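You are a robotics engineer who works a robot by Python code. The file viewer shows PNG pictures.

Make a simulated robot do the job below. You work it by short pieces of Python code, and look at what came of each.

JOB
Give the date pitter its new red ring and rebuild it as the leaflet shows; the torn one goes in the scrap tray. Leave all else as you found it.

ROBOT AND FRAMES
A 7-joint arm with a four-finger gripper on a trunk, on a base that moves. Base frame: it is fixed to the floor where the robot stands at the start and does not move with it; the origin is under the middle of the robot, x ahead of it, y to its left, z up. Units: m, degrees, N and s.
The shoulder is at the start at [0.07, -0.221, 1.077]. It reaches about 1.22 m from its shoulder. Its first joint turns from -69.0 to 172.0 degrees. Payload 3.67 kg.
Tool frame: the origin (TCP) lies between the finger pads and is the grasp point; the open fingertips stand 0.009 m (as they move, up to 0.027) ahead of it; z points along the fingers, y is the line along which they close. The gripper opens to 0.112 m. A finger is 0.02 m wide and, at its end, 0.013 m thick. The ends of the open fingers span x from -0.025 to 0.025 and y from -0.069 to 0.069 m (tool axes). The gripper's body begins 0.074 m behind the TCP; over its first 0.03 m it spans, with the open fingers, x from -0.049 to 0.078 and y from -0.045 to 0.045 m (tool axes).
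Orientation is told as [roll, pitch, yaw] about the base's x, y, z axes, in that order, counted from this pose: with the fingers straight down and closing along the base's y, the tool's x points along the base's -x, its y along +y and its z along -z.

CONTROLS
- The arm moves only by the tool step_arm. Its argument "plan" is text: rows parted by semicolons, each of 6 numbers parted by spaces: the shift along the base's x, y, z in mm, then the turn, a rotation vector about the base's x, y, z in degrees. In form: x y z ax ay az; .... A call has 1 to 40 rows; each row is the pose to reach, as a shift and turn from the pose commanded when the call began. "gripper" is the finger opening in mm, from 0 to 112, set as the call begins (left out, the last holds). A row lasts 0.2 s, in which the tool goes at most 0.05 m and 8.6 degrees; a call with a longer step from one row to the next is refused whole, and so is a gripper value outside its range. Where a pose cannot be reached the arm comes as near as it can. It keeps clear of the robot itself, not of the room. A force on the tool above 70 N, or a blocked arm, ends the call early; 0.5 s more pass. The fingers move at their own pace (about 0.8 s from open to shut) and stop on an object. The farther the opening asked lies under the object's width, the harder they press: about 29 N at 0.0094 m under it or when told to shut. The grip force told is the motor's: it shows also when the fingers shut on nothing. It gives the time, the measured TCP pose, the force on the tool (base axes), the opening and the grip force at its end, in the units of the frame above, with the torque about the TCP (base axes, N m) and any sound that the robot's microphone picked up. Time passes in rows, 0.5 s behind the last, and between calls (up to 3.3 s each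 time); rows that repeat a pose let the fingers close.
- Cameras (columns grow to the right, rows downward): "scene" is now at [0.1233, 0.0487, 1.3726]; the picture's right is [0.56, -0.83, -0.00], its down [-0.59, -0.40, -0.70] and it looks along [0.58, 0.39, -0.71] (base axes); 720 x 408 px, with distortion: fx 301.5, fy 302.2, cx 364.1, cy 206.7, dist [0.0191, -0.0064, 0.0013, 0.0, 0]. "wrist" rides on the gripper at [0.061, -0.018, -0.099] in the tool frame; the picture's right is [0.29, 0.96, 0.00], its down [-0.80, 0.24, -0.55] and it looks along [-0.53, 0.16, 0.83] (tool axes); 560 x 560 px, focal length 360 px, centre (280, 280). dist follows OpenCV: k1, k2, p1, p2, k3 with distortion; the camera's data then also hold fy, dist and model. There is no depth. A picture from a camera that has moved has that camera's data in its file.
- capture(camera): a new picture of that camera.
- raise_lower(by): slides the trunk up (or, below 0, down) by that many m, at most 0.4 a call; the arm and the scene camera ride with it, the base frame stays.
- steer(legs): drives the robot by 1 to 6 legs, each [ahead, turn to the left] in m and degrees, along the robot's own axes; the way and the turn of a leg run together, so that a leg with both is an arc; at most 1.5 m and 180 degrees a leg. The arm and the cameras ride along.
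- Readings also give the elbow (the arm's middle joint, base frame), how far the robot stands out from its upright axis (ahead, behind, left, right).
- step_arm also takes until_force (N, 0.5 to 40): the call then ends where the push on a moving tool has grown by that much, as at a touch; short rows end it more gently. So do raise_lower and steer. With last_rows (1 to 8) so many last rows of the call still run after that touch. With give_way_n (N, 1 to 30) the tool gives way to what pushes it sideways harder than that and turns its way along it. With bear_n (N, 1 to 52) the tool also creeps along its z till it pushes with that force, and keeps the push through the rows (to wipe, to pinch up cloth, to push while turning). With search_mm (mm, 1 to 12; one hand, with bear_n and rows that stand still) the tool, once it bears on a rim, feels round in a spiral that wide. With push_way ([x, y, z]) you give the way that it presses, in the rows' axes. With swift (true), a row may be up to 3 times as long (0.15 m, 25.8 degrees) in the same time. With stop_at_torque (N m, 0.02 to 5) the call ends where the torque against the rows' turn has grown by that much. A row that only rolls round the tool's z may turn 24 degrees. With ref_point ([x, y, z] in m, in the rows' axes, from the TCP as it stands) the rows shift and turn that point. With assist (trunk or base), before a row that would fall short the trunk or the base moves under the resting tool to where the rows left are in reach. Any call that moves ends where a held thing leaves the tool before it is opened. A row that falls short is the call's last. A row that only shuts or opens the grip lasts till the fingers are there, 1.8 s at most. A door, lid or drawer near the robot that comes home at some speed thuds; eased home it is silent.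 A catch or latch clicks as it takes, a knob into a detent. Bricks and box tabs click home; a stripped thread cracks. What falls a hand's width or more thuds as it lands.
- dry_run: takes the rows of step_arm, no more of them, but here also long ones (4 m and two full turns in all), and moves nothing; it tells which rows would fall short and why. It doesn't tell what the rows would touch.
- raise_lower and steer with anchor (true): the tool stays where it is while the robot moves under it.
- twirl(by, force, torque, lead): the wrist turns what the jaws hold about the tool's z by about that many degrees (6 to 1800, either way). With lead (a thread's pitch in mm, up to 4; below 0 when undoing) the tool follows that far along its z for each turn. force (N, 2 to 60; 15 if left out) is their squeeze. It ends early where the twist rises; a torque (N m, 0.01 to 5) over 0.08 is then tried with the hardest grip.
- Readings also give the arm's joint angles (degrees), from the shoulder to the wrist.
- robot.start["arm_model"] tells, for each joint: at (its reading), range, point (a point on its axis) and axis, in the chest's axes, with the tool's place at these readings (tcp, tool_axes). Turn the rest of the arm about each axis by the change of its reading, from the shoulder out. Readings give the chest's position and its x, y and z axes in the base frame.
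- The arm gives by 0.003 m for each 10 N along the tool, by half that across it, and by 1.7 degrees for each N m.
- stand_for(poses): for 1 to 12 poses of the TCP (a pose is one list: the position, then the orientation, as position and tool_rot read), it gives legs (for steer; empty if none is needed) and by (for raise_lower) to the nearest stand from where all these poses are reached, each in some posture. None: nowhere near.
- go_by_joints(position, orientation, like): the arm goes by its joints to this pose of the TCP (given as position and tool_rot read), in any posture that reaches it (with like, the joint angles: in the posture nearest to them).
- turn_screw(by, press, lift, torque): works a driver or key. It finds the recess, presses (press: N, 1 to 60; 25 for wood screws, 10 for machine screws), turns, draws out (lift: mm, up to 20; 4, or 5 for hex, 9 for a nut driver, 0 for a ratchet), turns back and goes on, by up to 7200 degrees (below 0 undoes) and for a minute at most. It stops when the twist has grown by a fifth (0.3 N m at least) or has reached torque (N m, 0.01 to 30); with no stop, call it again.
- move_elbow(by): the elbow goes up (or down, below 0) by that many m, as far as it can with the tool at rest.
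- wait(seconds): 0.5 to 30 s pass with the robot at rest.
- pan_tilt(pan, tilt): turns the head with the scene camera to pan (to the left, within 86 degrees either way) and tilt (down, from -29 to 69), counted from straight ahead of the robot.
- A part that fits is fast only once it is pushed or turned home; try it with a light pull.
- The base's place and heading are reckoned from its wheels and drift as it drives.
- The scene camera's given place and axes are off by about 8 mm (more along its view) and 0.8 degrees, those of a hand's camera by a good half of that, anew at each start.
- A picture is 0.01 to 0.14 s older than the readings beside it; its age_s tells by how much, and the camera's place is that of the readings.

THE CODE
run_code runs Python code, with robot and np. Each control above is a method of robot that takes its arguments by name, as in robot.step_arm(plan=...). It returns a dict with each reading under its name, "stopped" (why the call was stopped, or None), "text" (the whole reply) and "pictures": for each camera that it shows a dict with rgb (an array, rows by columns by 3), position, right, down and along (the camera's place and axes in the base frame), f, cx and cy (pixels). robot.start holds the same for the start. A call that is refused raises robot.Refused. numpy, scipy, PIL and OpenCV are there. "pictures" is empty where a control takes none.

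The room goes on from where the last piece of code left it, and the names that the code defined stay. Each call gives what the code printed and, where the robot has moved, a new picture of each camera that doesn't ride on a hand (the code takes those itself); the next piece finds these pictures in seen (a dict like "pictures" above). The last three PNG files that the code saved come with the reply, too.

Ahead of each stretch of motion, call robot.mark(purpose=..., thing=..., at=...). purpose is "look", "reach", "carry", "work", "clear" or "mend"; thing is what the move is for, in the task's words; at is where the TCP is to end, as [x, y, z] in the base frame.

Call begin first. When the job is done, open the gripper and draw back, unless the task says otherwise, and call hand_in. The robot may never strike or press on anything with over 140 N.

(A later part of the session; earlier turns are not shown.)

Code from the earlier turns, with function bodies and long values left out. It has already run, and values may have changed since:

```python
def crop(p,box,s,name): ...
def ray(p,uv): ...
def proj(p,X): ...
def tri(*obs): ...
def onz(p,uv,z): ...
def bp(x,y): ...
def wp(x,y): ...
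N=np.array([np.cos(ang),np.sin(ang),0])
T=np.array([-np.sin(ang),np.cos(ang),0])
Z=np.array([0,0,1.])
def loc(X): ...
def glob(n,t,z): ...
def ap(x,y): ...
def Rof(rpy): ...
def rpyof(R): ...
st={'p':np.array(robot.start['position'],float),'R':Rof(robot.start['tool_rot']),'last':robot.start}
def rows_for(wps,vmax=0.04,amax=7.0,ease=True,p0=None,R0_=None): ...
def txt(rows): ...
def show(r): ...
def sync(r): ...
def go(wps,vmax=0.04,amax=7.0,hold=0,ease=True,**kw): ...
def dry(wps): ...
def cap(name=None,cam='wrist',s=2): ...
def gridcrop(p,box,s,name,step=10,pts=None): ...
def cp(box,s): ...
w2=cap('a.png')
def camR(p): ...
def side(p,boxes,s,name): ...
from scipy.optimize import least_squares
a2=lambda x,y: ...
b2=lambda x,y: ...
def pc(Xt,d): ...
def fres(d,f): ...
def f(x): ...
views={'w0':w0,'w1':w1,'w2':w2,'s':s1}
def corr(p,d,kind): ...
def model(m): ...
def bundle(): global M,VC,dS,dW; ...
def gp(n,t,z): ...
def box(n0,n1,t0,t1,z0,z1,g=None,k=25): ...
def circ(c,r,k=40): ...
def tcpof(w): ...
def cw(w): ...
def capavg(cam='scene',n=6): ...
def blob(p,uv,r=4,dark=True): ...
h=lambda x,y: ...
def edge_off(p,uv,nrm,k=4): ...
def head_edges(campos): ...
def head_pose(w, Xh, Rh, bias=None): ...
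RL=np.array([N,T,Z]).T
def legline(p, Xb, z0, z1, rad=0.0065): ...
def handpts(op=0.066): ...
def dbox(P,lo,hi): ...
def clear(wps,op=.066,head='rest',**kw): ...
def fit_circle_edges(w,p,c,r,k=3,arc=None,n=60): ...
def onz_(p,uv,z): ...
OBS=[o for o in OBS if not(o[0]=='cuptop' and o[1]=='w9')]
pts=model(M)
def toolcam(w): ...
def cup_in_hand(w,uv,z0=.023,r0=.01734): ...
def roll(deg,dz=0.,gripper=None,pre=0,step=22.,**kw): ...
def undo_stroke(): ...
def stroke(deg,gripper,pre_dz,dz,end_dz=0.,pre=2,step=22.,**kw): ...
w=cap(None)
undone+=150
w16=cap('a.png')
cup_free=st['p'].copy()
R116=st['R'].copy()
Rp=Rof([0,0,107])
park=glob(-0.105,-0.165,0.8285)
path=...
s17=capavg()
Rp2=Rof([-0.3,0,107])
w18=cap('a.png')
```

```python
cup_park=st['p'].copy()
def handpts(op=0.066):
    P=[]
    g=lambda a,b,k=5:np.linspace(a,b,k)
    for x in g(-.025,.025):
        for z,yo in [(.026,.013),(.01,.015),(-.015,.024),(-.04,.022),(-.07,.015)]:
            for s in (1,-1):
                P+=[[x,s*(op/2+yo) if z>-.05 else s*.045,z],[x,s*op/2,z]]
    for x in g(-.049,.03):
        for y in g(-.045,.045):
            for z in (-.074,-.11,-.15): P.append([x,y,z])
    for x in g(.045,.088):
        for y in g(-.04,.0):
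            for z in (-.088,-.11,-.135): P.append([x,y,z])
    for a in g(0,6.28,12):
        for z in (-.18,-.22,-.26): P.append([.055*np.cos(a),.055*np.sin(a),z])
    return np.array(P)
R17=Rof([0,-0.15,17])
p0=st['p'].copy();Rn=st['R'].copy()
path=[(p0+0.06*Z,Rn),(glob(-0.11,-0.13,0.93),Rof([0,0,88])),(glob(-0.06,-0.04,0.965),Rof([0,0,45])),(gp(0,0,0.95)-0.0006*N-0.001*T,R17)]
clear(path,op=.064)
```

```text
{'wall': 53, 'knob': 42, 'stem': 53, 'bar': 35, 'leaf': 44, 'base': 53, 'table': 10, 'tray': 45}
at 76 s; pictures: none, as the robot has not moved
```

```python
robot.mark(purpose='clear',thing="the date pitter's cup",at=list(p0+0.06*Z))
rows=[np.zeros(6),np.zeros(6)]+[np.r_[0,0,d,0,0,0] for d in (10,35,60)]
r=robot.step_arm(plan=txt(rows),gripper=64); st['p']=p0+0.06*Z; st['last']=r; show(r)
w19=cap('c.png')
robot.mark(purpose='reach',thing="the torn ring",at=list(gp(0,0,0.91)))
r=go(path[1:],gripper=46)
w20=cap('a.png')
s20=capavg(); gridcrop(s20,(380,110,560,270),6,'b.png')
print(loc(st['p']),loc(tcpof(w20)[0]),rpyof(tcpof(w20)[1]))
```

```text
t 77.5 loc [-0.1042 -0.165   0.8863] rot [-0.1, -0.3, 107.1] F [-0.6, -0.1, 0.4] M [-0.01, -0.02, 0.02] open 0.0634 gf 0.0 q [114.4, 19.7, 65.2, 105.9, -70.9, -69.1, -29.4] stopped None
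  | joints allow a turn about the tool's z of: [250.0, -140.0]
t 81.2 loc [ 1.100e-03 -6.000e-04  9.514e-01] rot [-0.1, 0.3, 16.9] F [-0.4, 0.4, 0.8] M [-0.01, 0.0, -0.03] open 0.0455 gf 0.0 q [121.3, -4.0, 60.2, 80.7, -50.9, -68.7, 51.4] stopped None
  | joints allow a turn about the tool's z of: [130.0, -230.0]
[-8.0e-04 -1.3e-03  9.5e-01] [-6.000e-04  1.100e-03  9.525e-01] [-0.0673113   0.25944416 17.0902225 ]
at 81 s; pictures: scene, c.png, a.png, b.png
```

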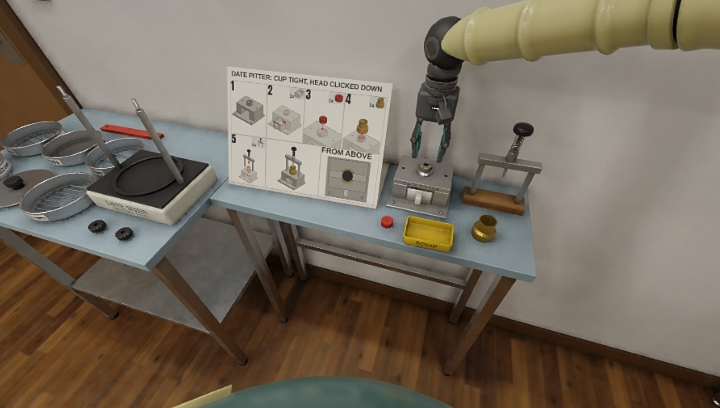

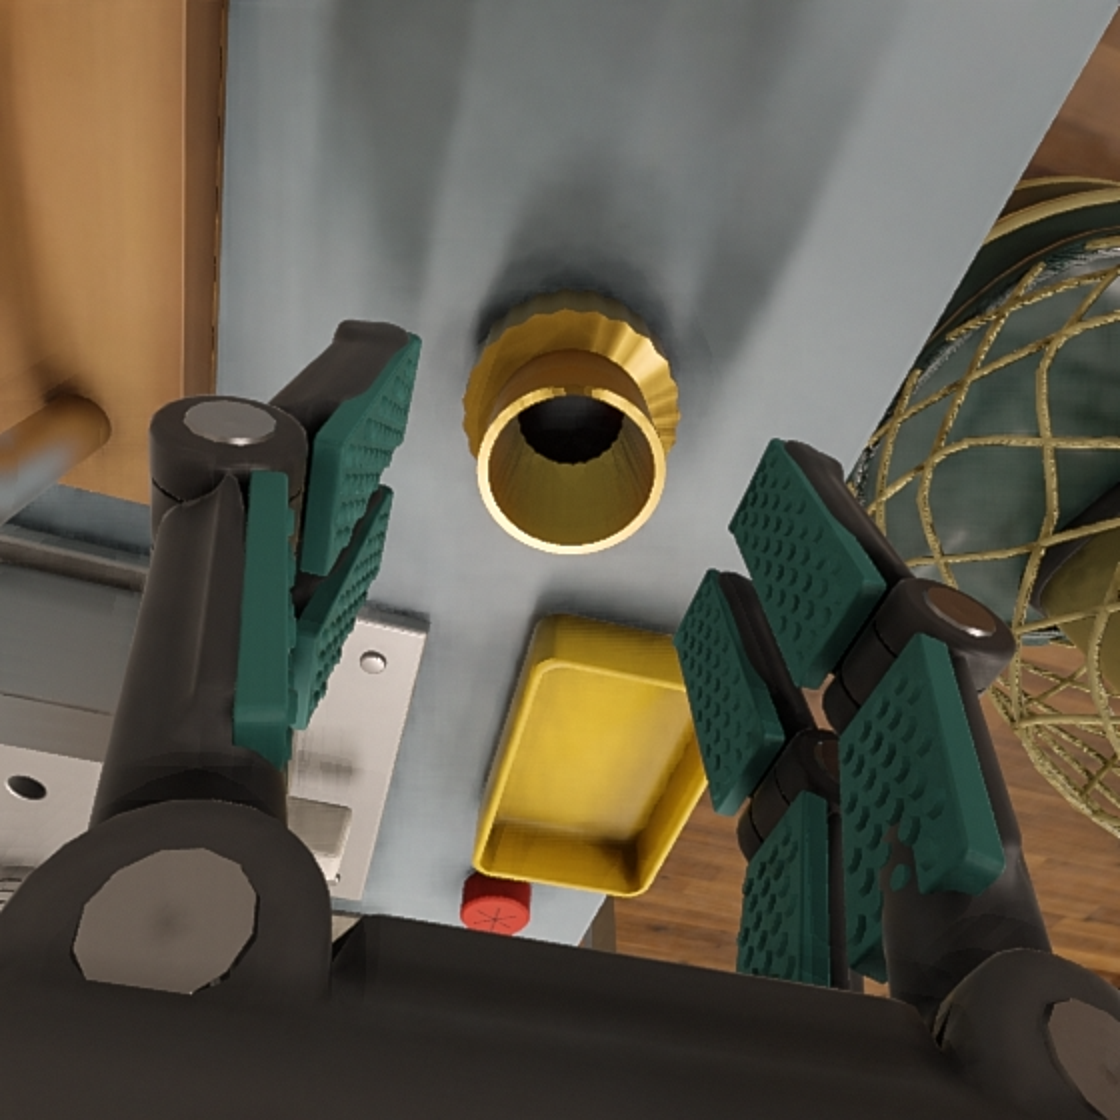

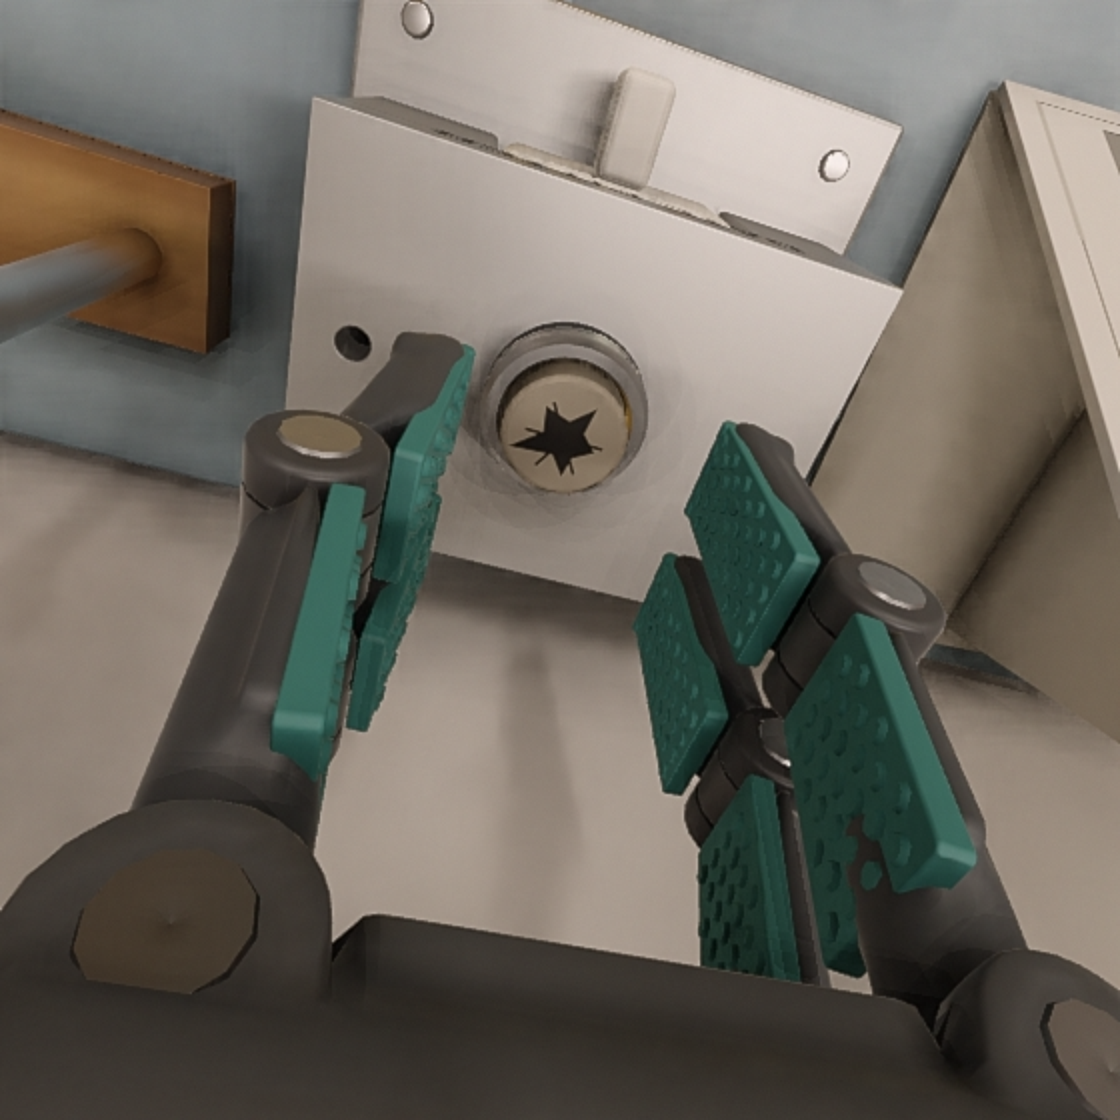

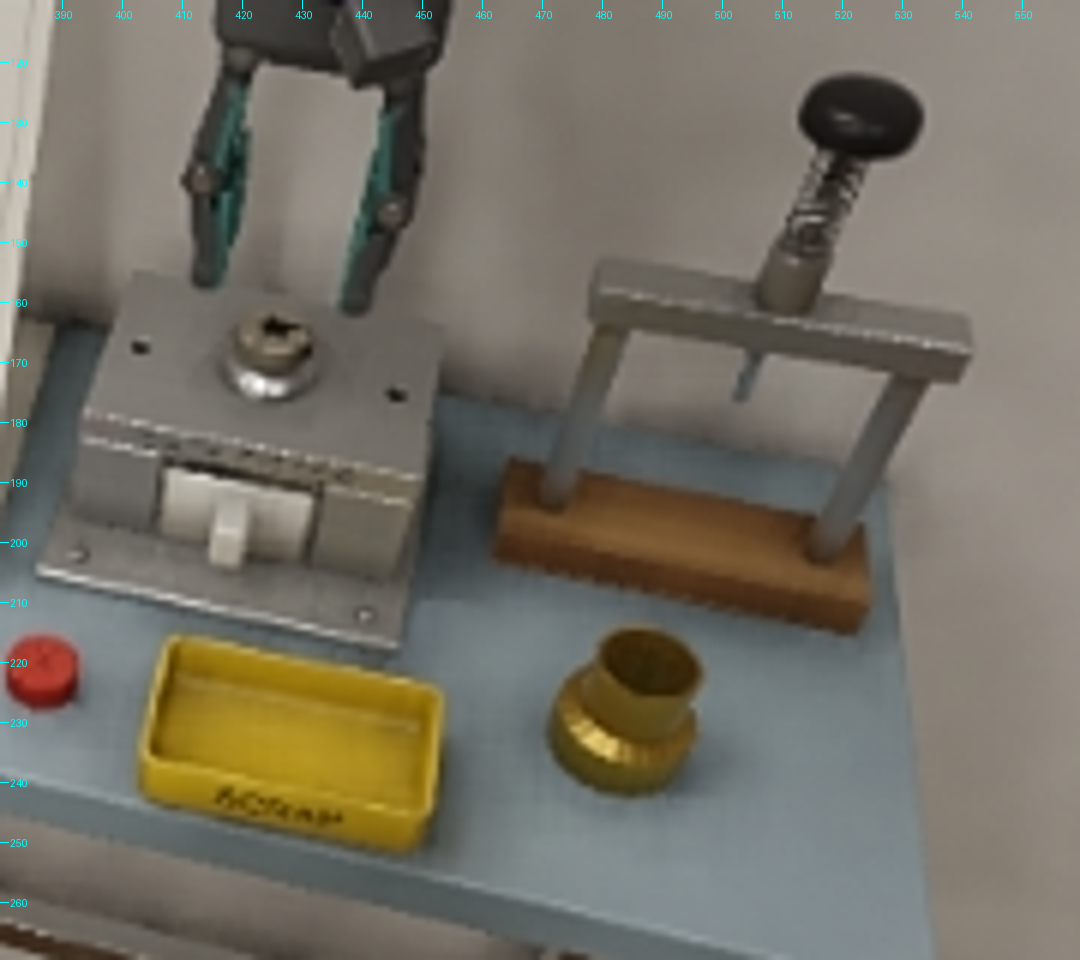

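```python
def refine(w,ob,base=None):
    p=cw(w) if base is None else base; pts=model(M)
    def f(e):
        q=corr(p,e,'s'); r=[]
        for k,uv,sg in ob: r+=list((proj(q,pts[k] if isinstance(k,str) else k)-uv)/sg)
        return np.r_[r,e[:3]/.001,e[3:]/np.radians(.1 if base is None else .3)]
    s=least_squares(f,np.zeros(6),x_scale=.001); print('refine',(s.x[:3]@RL*1e3).round(1),np.degrees(s.x[3:]).round(2),s.fun[:-6].round(1))
    q=corr(p,s.x,'s'); q['rgb']=w['rgb']; return q
p20=cw(w20)
c,rr,e=fit_circle_edges(w20,p20,onz_(p20,h(353,343),M['zt']),.0045,2)
q20=refine(w20,[('baseR',proj(p20,c),.3),('topFR',h(312,96),.6),('topFL',h(903,289),.6),('plateFL',h(903,127),.6),('screwL',h(834,165),.6),('screwR',h(417,19),.6)])
S20=refine(s20,[(k,blob(s20,proj(corr(s20,dS,'s'),pts[k])),.2) for k in('baseL','baseR')],corr(s20,dS,'s'))
cc=np.r_[circ(gp(0,0,.893),.015),circ(gp(0,0,.882),.0195),circ(gp(0,0,M['zt']),.0195),circ(gp(0,0,.882),.016)]
gridcrop(w20,(230,150,335,260),10,'a.png',pts=proj(q20,cc))
gridcrop(s20,(410,153,440,183),30,'b.png',pts=proj(S20,cc))
gridcrop(w2,(425,45,490,110),12,'c.png',pts=proj(VC['w2'],np.r_[circ(pts['ring'],.015),circ(pts['ring']-.015*Z,.015)]))
```

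```text
refine [ 0.4 -1.  -1.3] [-0.05 -0.03 -0.13] [ 0.1 -0.3  0.4 -0.2 -0.3  0.7 -0.4  0.7 -0.2 -0.1 -0.2 -0.7]
refine [ 0.1 -0.  -0. ] [-0.03 -0.03  0.02] [ 0.3  0.2 -0.3 -0.2]
at 81 s; pictures: a.png, b.png, c.png
```

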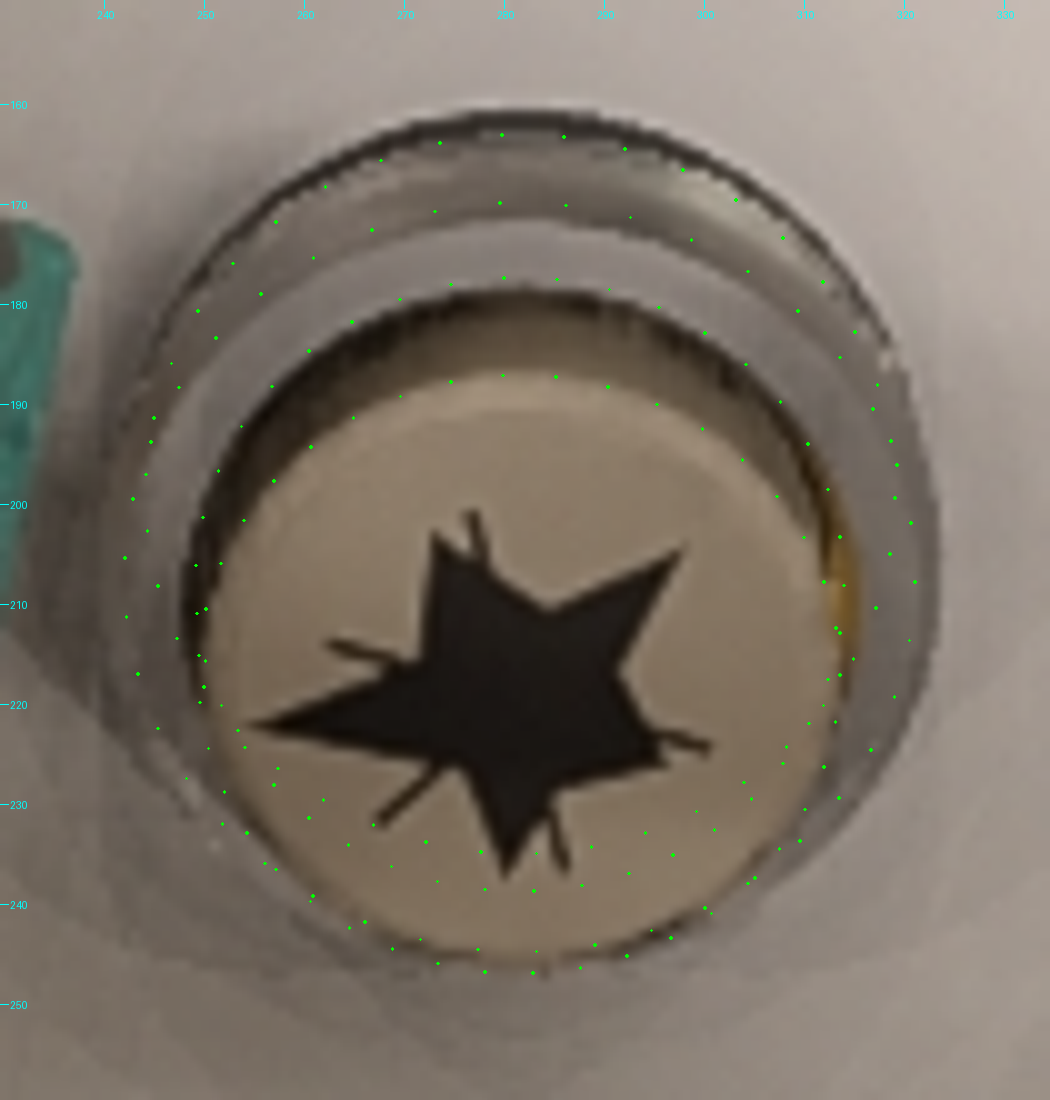

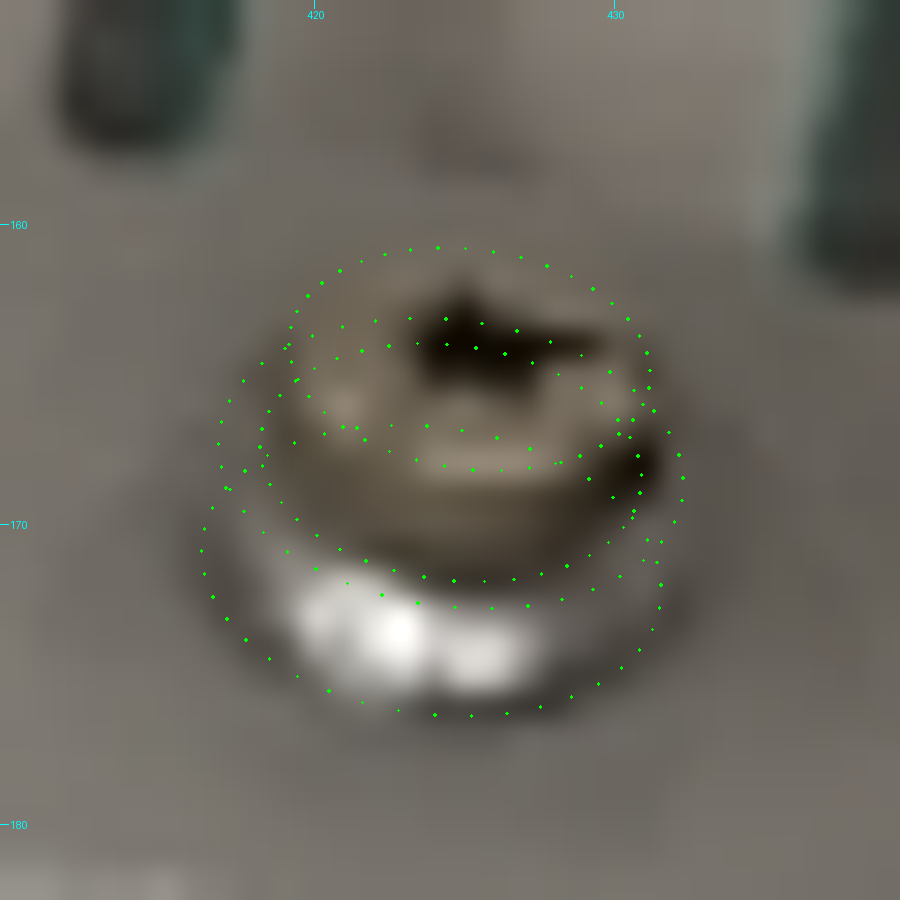

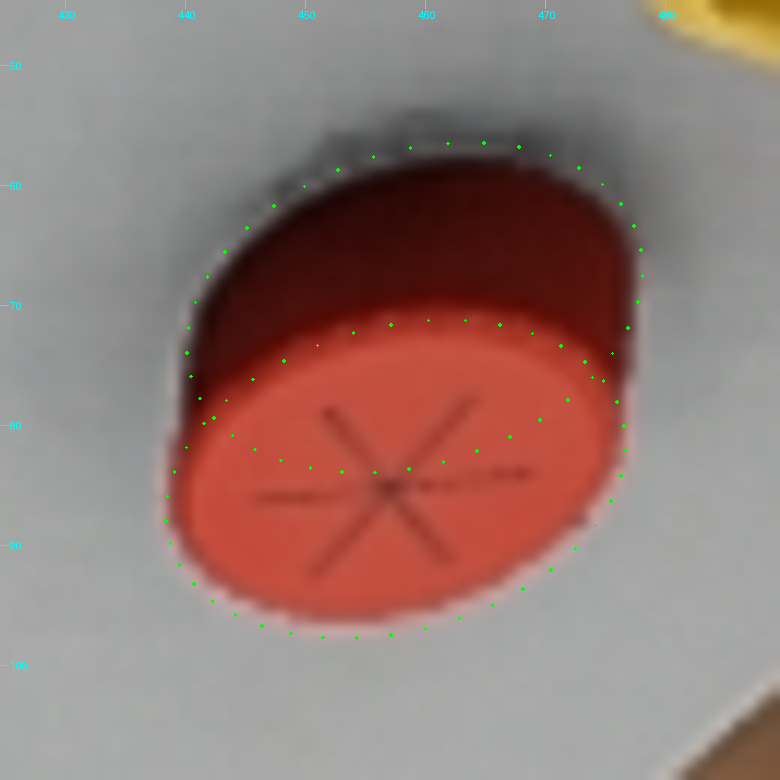

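```python
ring_cmd=st['p'].copy(); ring_cmd[2]=0.9122; ring_cmd+=-0.0002*T
r=go([(ring_cmd,R17)],vmax=0.014,gripper=40)
w21=cap('b.png'); print(loc(tcpof(w21)[0]))
if abs(r['ft_force'][2])<2:
    r=go([(ring_cmd,R17)],gripper=23,hold=1)
    w22=cap('a.png'); print(loc(tcpof(w22)[0]))
```

```text
t 82.4 loc [ 0.001  -0.0012  0.913 ] rot [-0.1, 0.3, 16.9] F [0.0, 0.4, -0.4] M [-0.01, 0.0, 0.0] open 0.0394 gf 0.0 q [119.5, -4.6, 58.6, 81.3, -52.1, -66.2, 52.1] stopped None
  | joints allow a turn about the tool's z of: [130.0, -230.0]
[ 2.000e-04 -1.400e-03  9.129e-01]
t 83.1 loc [ 0.000e+00 -9.000e-04  9.142e-01] rot [-0.1, 0.3, 16.9] F [-0.2, -0.1, 0.0] M [-0.03, 0.0, 0.0] open 0.0264 gf 8.9 q [119.5, -4.6, 58.6, 81.3, -52.1, -66.1, 52.1] stopped None
  | mean force: [0.33, -0.29, 0.53]
  | joints allow a turn about the tool's z of: [130.0, -230.0]
[1.000e-04 5.000e-04 9.141e-01]
at 83 s; pictures: scene, b.png, a.png
```

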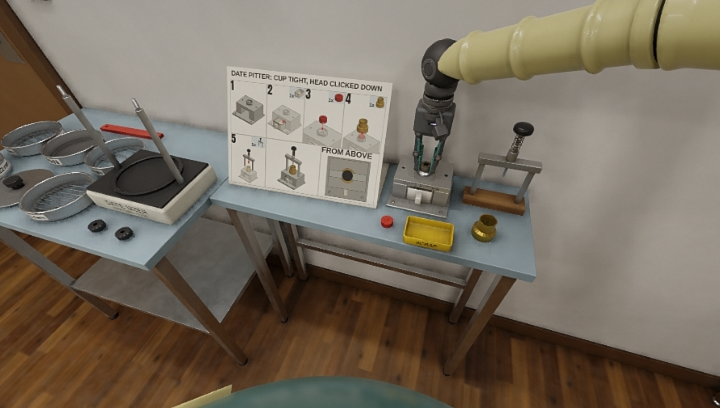

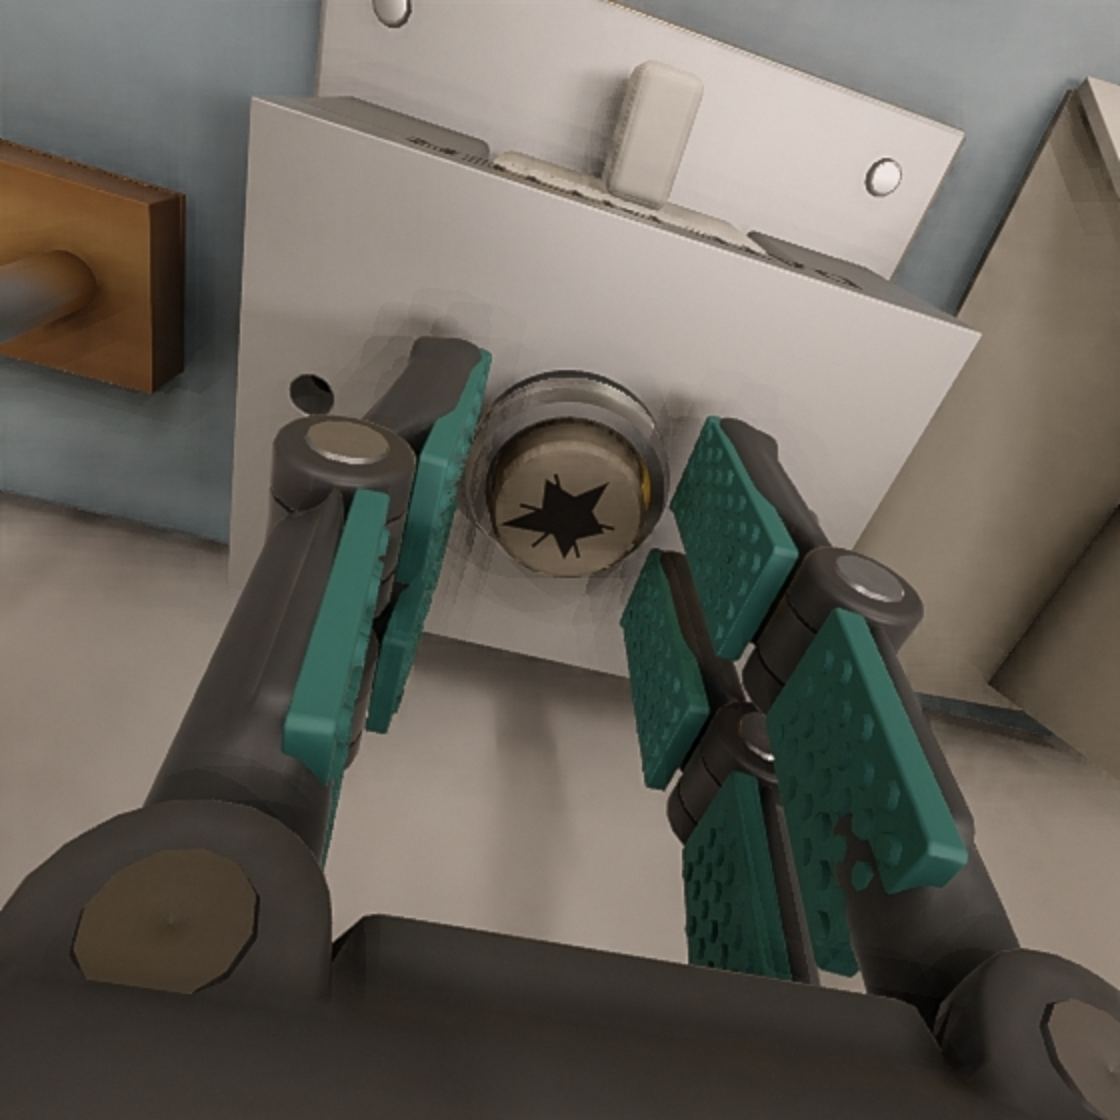

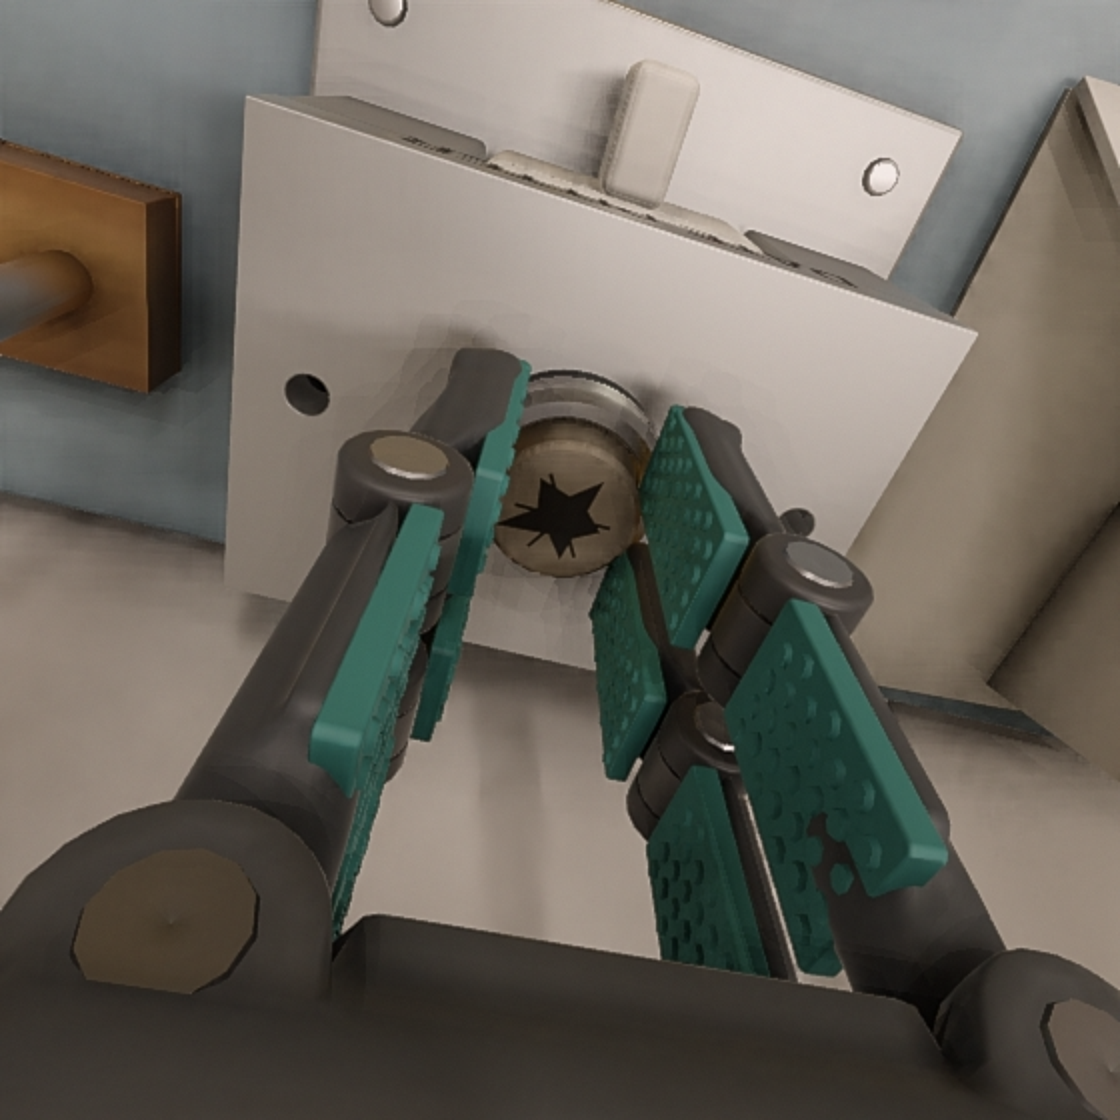

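```python
robot.mark(purpose='carry',thing="the torn ring, to the scrap tray",at=list(glob(-0.15,-0.04,0.838)))
r=go([(ring_cmd+0.028*Z,R17)],vmax=0.01)
w23=cap('a.png')
p19=cw(w19)
for nm,a,b in [('BR',h(536,659),h(765,150)),('BL',h(474,870),h(843,321)),('FL',h(642,896),h(980,264))]:
    X,e=tri((p19,a),(VC['w1'],b)); print(nm,loc(X),e)
print(loc(onz(VC['w1'],h(925,52),.825)))
gridcrop(w23,(225,130,345,260),9,'b.png')
```

```text
t 84.5 loc [ 0.0014 -0.0014  0.9423] rot [0.0, 0.4, 16.9] F [-0.2, 0.5, -0.4] M [0.01, 0.0, 0.02] open 0.0264 gf 8.6 q [120.9, -4.1, 59.8, 80.8, -51.2, -68.2, 51.5] stopped None
  | joints allow a turn about the tool's z of: [130.0, -230.0]
BR [-0.1184 -0.0881  0.82  ] [0.6, 0.6]
BL [-0.1224  0.0116  0.8265] [0.5, 0.5]
FL [-0.1877  0.0119  0.8249] [0.0, 0.0]
[-0.1856 -0.0941  0.825 ]
at 85 s; pictures: scene, a.png, b.png
```

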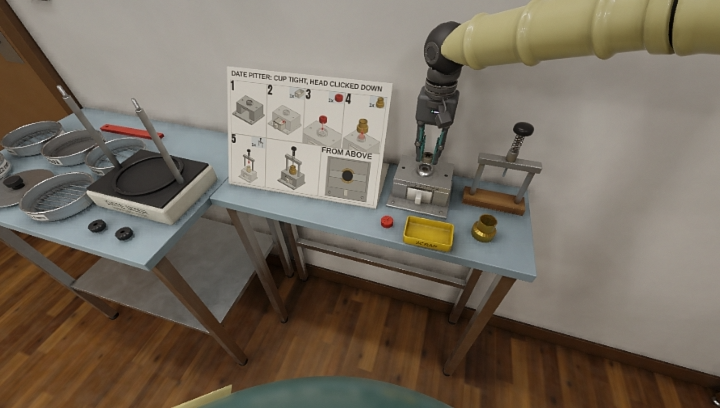

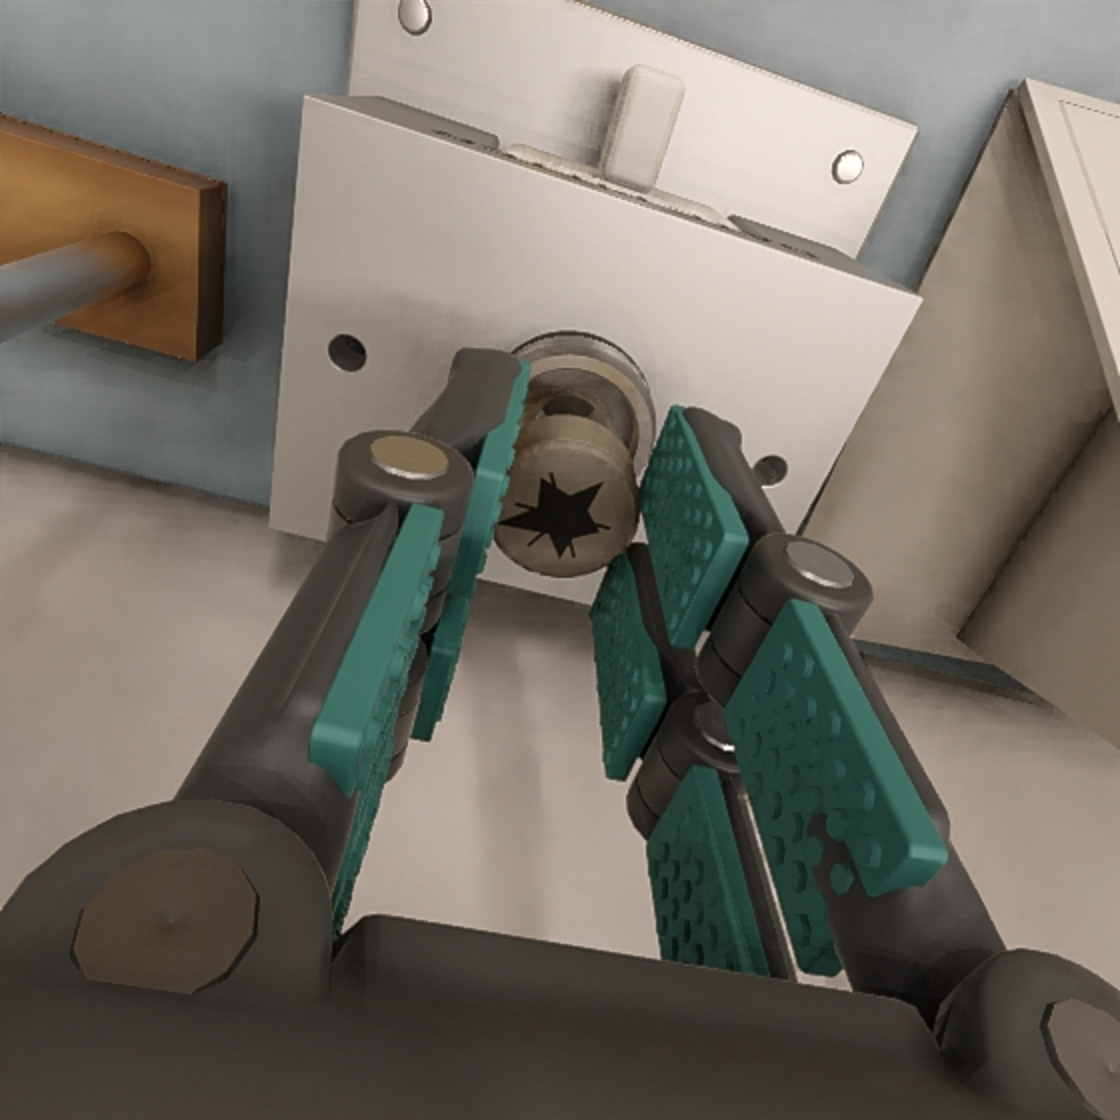

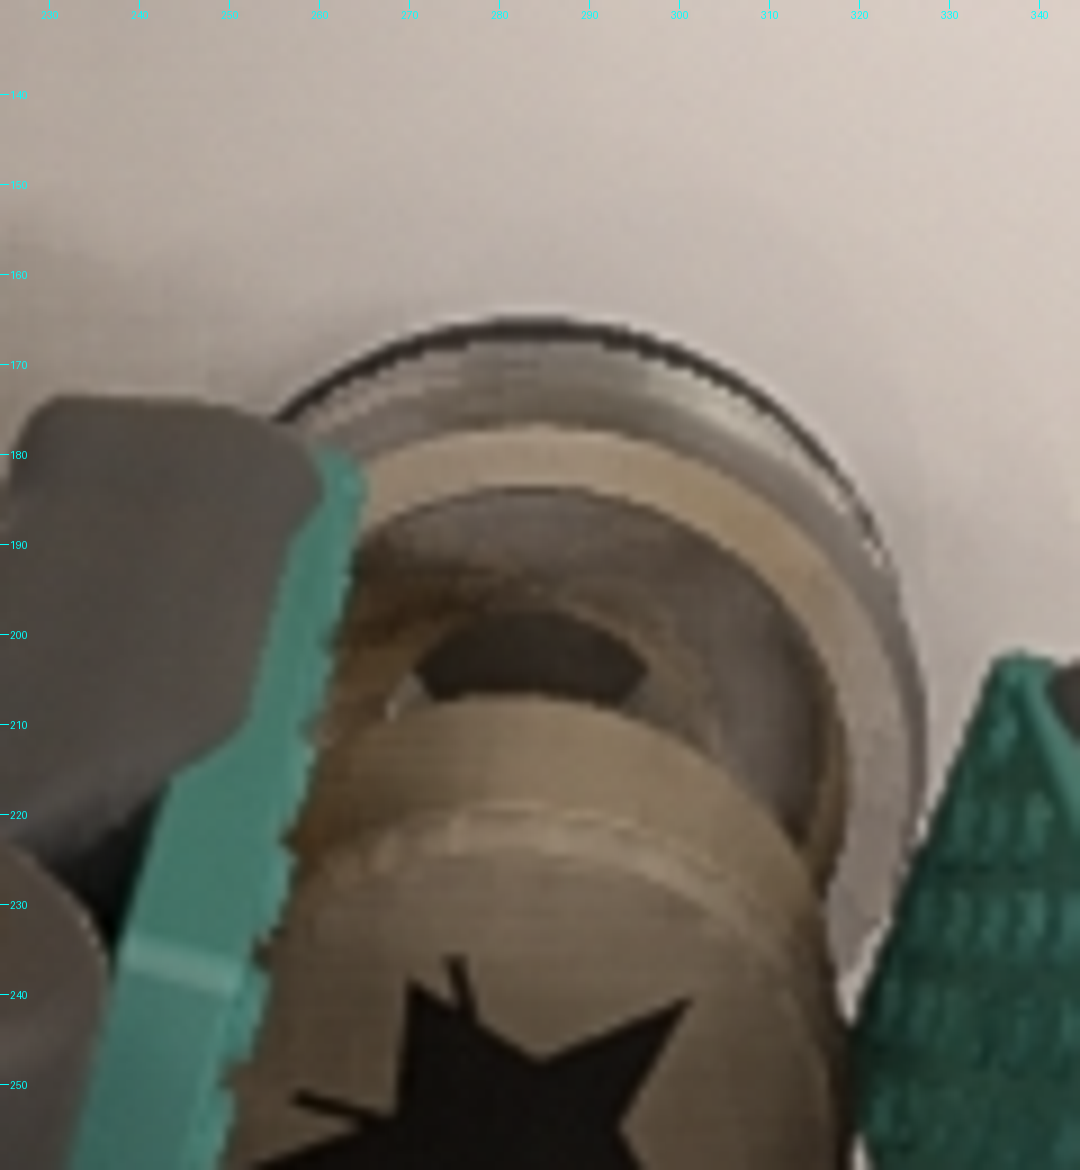

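```python
tr=glob(-0.1535,-0.041,0.837)
path=[(glob(-0.07,-0.018,0.942),R17),(glob(-0.135,-0.037,0.915),R17),(tr+0.03*Z,R17)]
r=go(path,vmax=0.035)
w24=cap('a.png'); print(loc(tcpof(w24)[0]))
p24=cw(w24)
gridcrop(w24,(0,0,560,560),2,'a.png',step=50,pts=proj(p24,np.r_[box(-.1535-.025,-.1535+.025,-.041-.033,-.041+.033,.825,.825,glob),circ(pts['ring'],.015)]))
```

```text
t 86.4 loc [-0.1523 -0.0413  0.8662] rot [-0.2, 0.0, 16.9] F [-0.1, -0.1, -0.6] M [-0.04, -0.01, -0.01] open 0.0264 gf 8.7 q [126.3, 2.2, 55.0, 108.2, -58.0, -52.8, 66.3] stopped None
  | joints allow a turn about the tool's z of: [120.0, -250.0]
[-0.1535 -0.0407  0.8672]
at 86 s; pictures: scene, a.png
```

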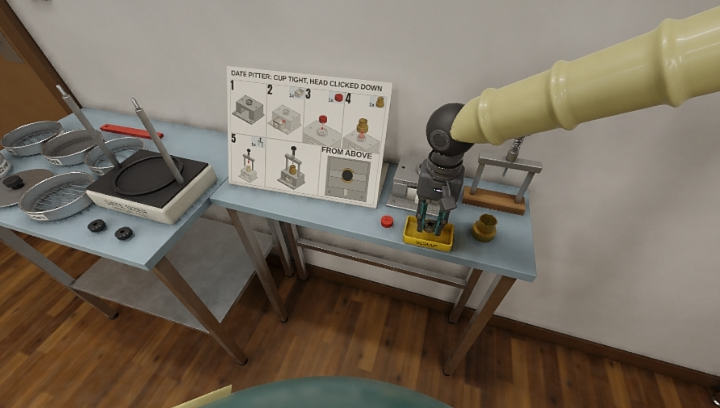

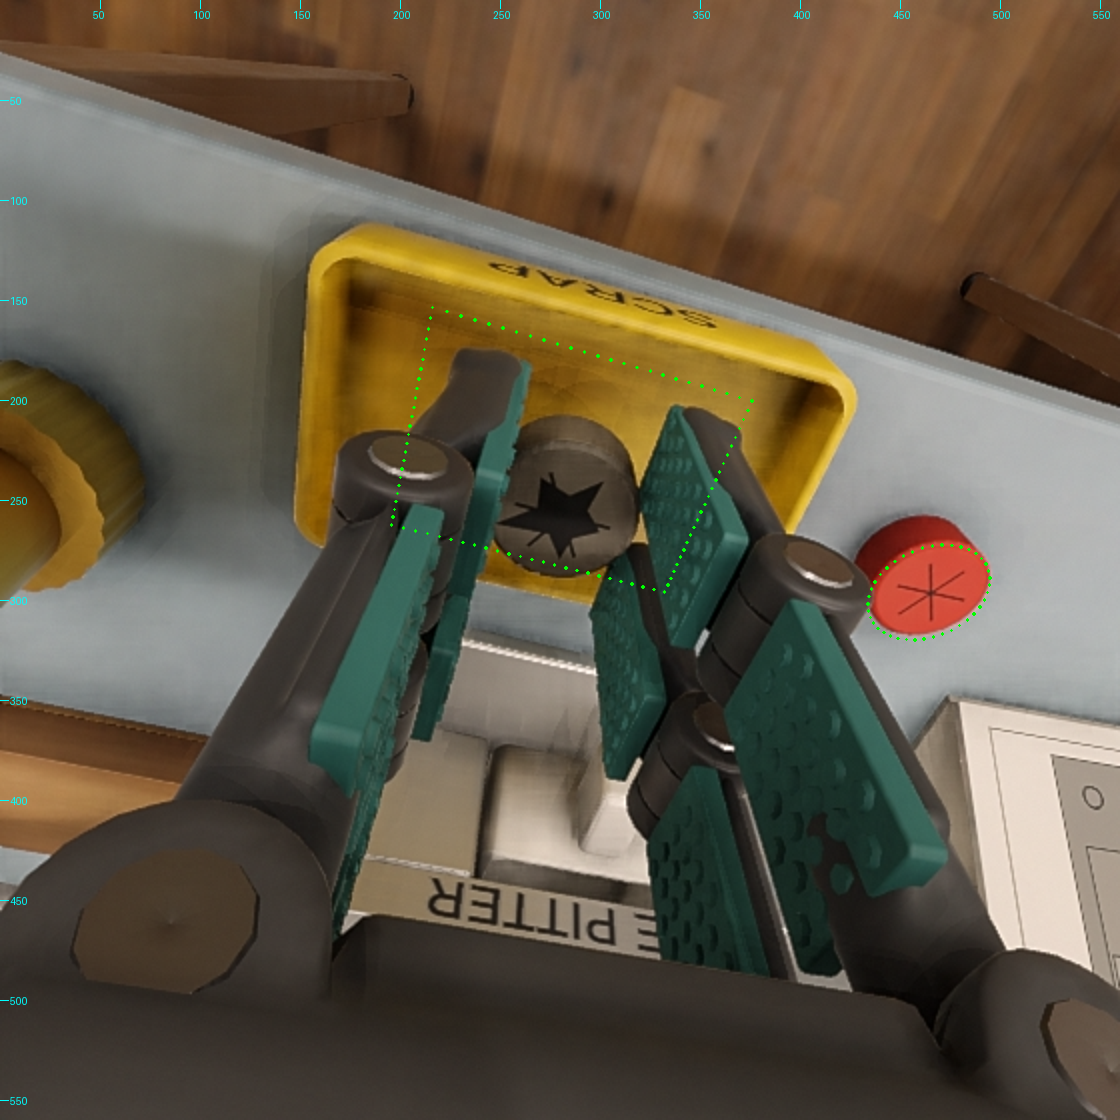

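```python
r=go([(tr-0.003*Z,R17)],vmax=0.005,until_force=2.5)
w25=cap('a.png'); print(loc(tcpof(w25)[0]))
```

```text
t 88.5 loc [-0.1523 -0.0417  0.8397] rot [-0.2, -0.1, 16.9] F [0.3, 0.2, 1.1] M [0.02, -0.04, -0.01] open 0.0264 gf 8.7 q [124.8, 1.2, 53.4, 108.3, -59.7, -50.7, 67.3] stopped stopped in row 8: the force on the tool changed by as much as was asked; the commanded pose now lies on the row's line, as far along as the tool got
  | joints allow a turn about the tool's z of: [120.0, -250.0]
  | stopped in row 8: the force on the tool changed by as much as was asked; the commanded pose now lies on the row's line, as far along as the tool got
[-0.1527 -0.0409  0.8401]
at 89 s; pictures: scene, a.png
```

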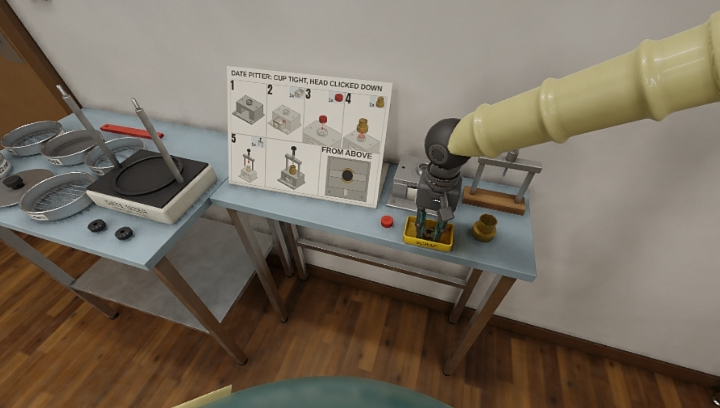

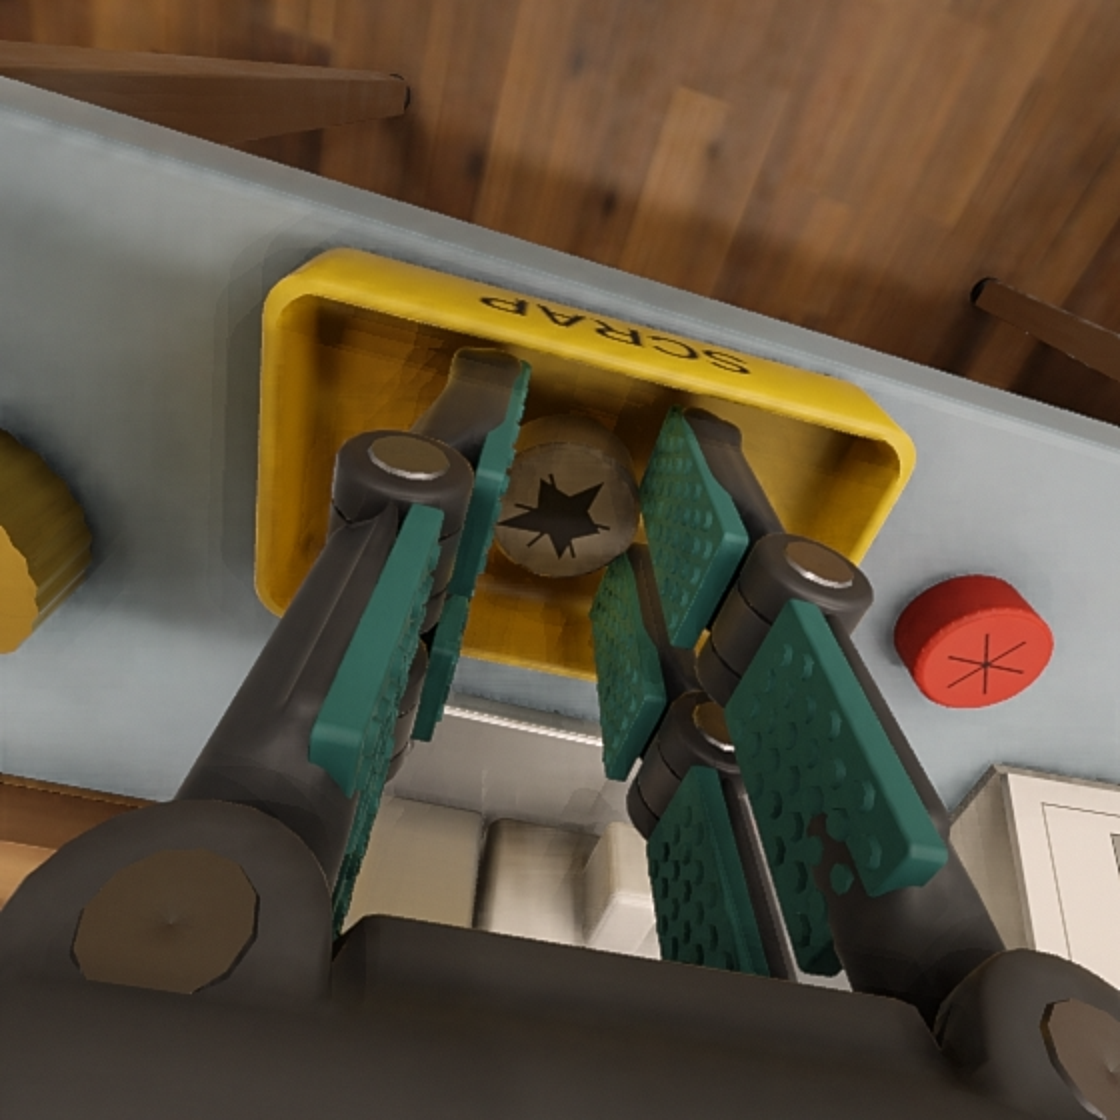

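```python
views.update(w24=w24,w25=w25); OBS+=[('ring','w24',h(931,593),.4),('ring','w25',h(986,664),.4)]
bundle(); pts=model(M)
p0=st['p'].copy(); st['R']=R17
robot.mark(purpose='clear',thing="the torn ring",at=list(p0+0.035*Z))
rows=[np.zeros(6)]+[np.r_[0,0,d,0,0,0] for d in (2,14,34)]
r=robot.step_arm(plan=txt(rows),gripper=42); st['p']=p0+0.034*Z; st['last']=r; show(r)
rg=pts['ring'].copy()
robot.mark(purpose='reach',thing="the new red ring",at=list(rg+0.02*Z))
r=go([(glob(-0.147,0.01,0.882),R17),(rg+0.058*Z-0.005*T,R17),(rg+0.042*Z,R17)],vmax=0.03)
w26=cap('a.png'); print(loc(st['p']),loc(tcpof(w26)[0]))
```

```text
dW [ 4.2 -0.9  0.8] [0.49 0.38 0.49] dS [ 2.4  1.  -3.6] [-0.14  0.35 -0.09]
{'cn': (-0.22, 0.4), 'ct': (-0.02, 0.6), 'yaw': (-0.05, 0.1), 'zt': (870.22, 0.9), 'a': (49.72, 0.3), 'a2': (54.64, 0.4), 'b': (69.7, 0.3), 'pa': (84.2, 0.4), 'pb': (77.18, 0.4), 'zp': (806.78, 1.1), 'sa': (70.09, 0.4), 'sb': (61.89, 0.3), 'zs': (809.0, 1.0), 'zc': (924.69, 0.8), 'zk': (1070.84, 0.8), 'hn': (9.7, 0.6), 'ht': (-184.79, 0.7), 'hyaw': (0.01, 0.4), 'hs': (54.86, 0.2), 'zh': (820.27, 1.0), 'rn': (-140.93, 0.4), 'rt': (60.98, 0.6), 'zr': (815.09, 0.9)}
[('plateFR', 'w0', [1.3, 0.7]), ('topFL', 'w9', [-0.2, 0.8])]
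[[0.3, 0.0, 0.3], [-0.5, 0.1, 0.2], [0.2, -0.4, -0.1], [0.2, -0.0, -0.5], [-0.6, -0.2, 0.2], [-0.0, -0.0, 0.0], [-0.0, 0.3, 0.2], [-0.1, 0.5, -0.1], [0.3, -0.0, 0.1], [0.0, -0.2, -0.2]]
t 90.6 loc [-0.1526 -0.0393  0.8732] rot [-0.2, 0.0, 16.9] F [0.6, 1.4, -0.5] M [0.02, -0.01, 0.04] open 0.0418 gf 0.1 q [126.7, 2.5, 55.5, 108.2, -57.5, -53.3, 66.1] stopped None
  | joints allow a turn about the tool's z of: [120.0, -250.0]
t 92.3 loc [-0.1405  0.0599  0.8556] rot [-0.2, 0.0, 16.9] F [-0.3, -0.4, 0.8] M [0.01, 0.0, -0.01] open 0.0418 gf 0.0 q [124.1, -7.7, 58.2, 100.0, -55.3, -54.1, 69.1] stopped None
  | joints allow a turn about the tool's z of: [80.0, -250.0]
[-0.1409  0.061   0.8571] [-0.14    0.0604  0.8571]
at 92 s; pictures: scene, a.png
```

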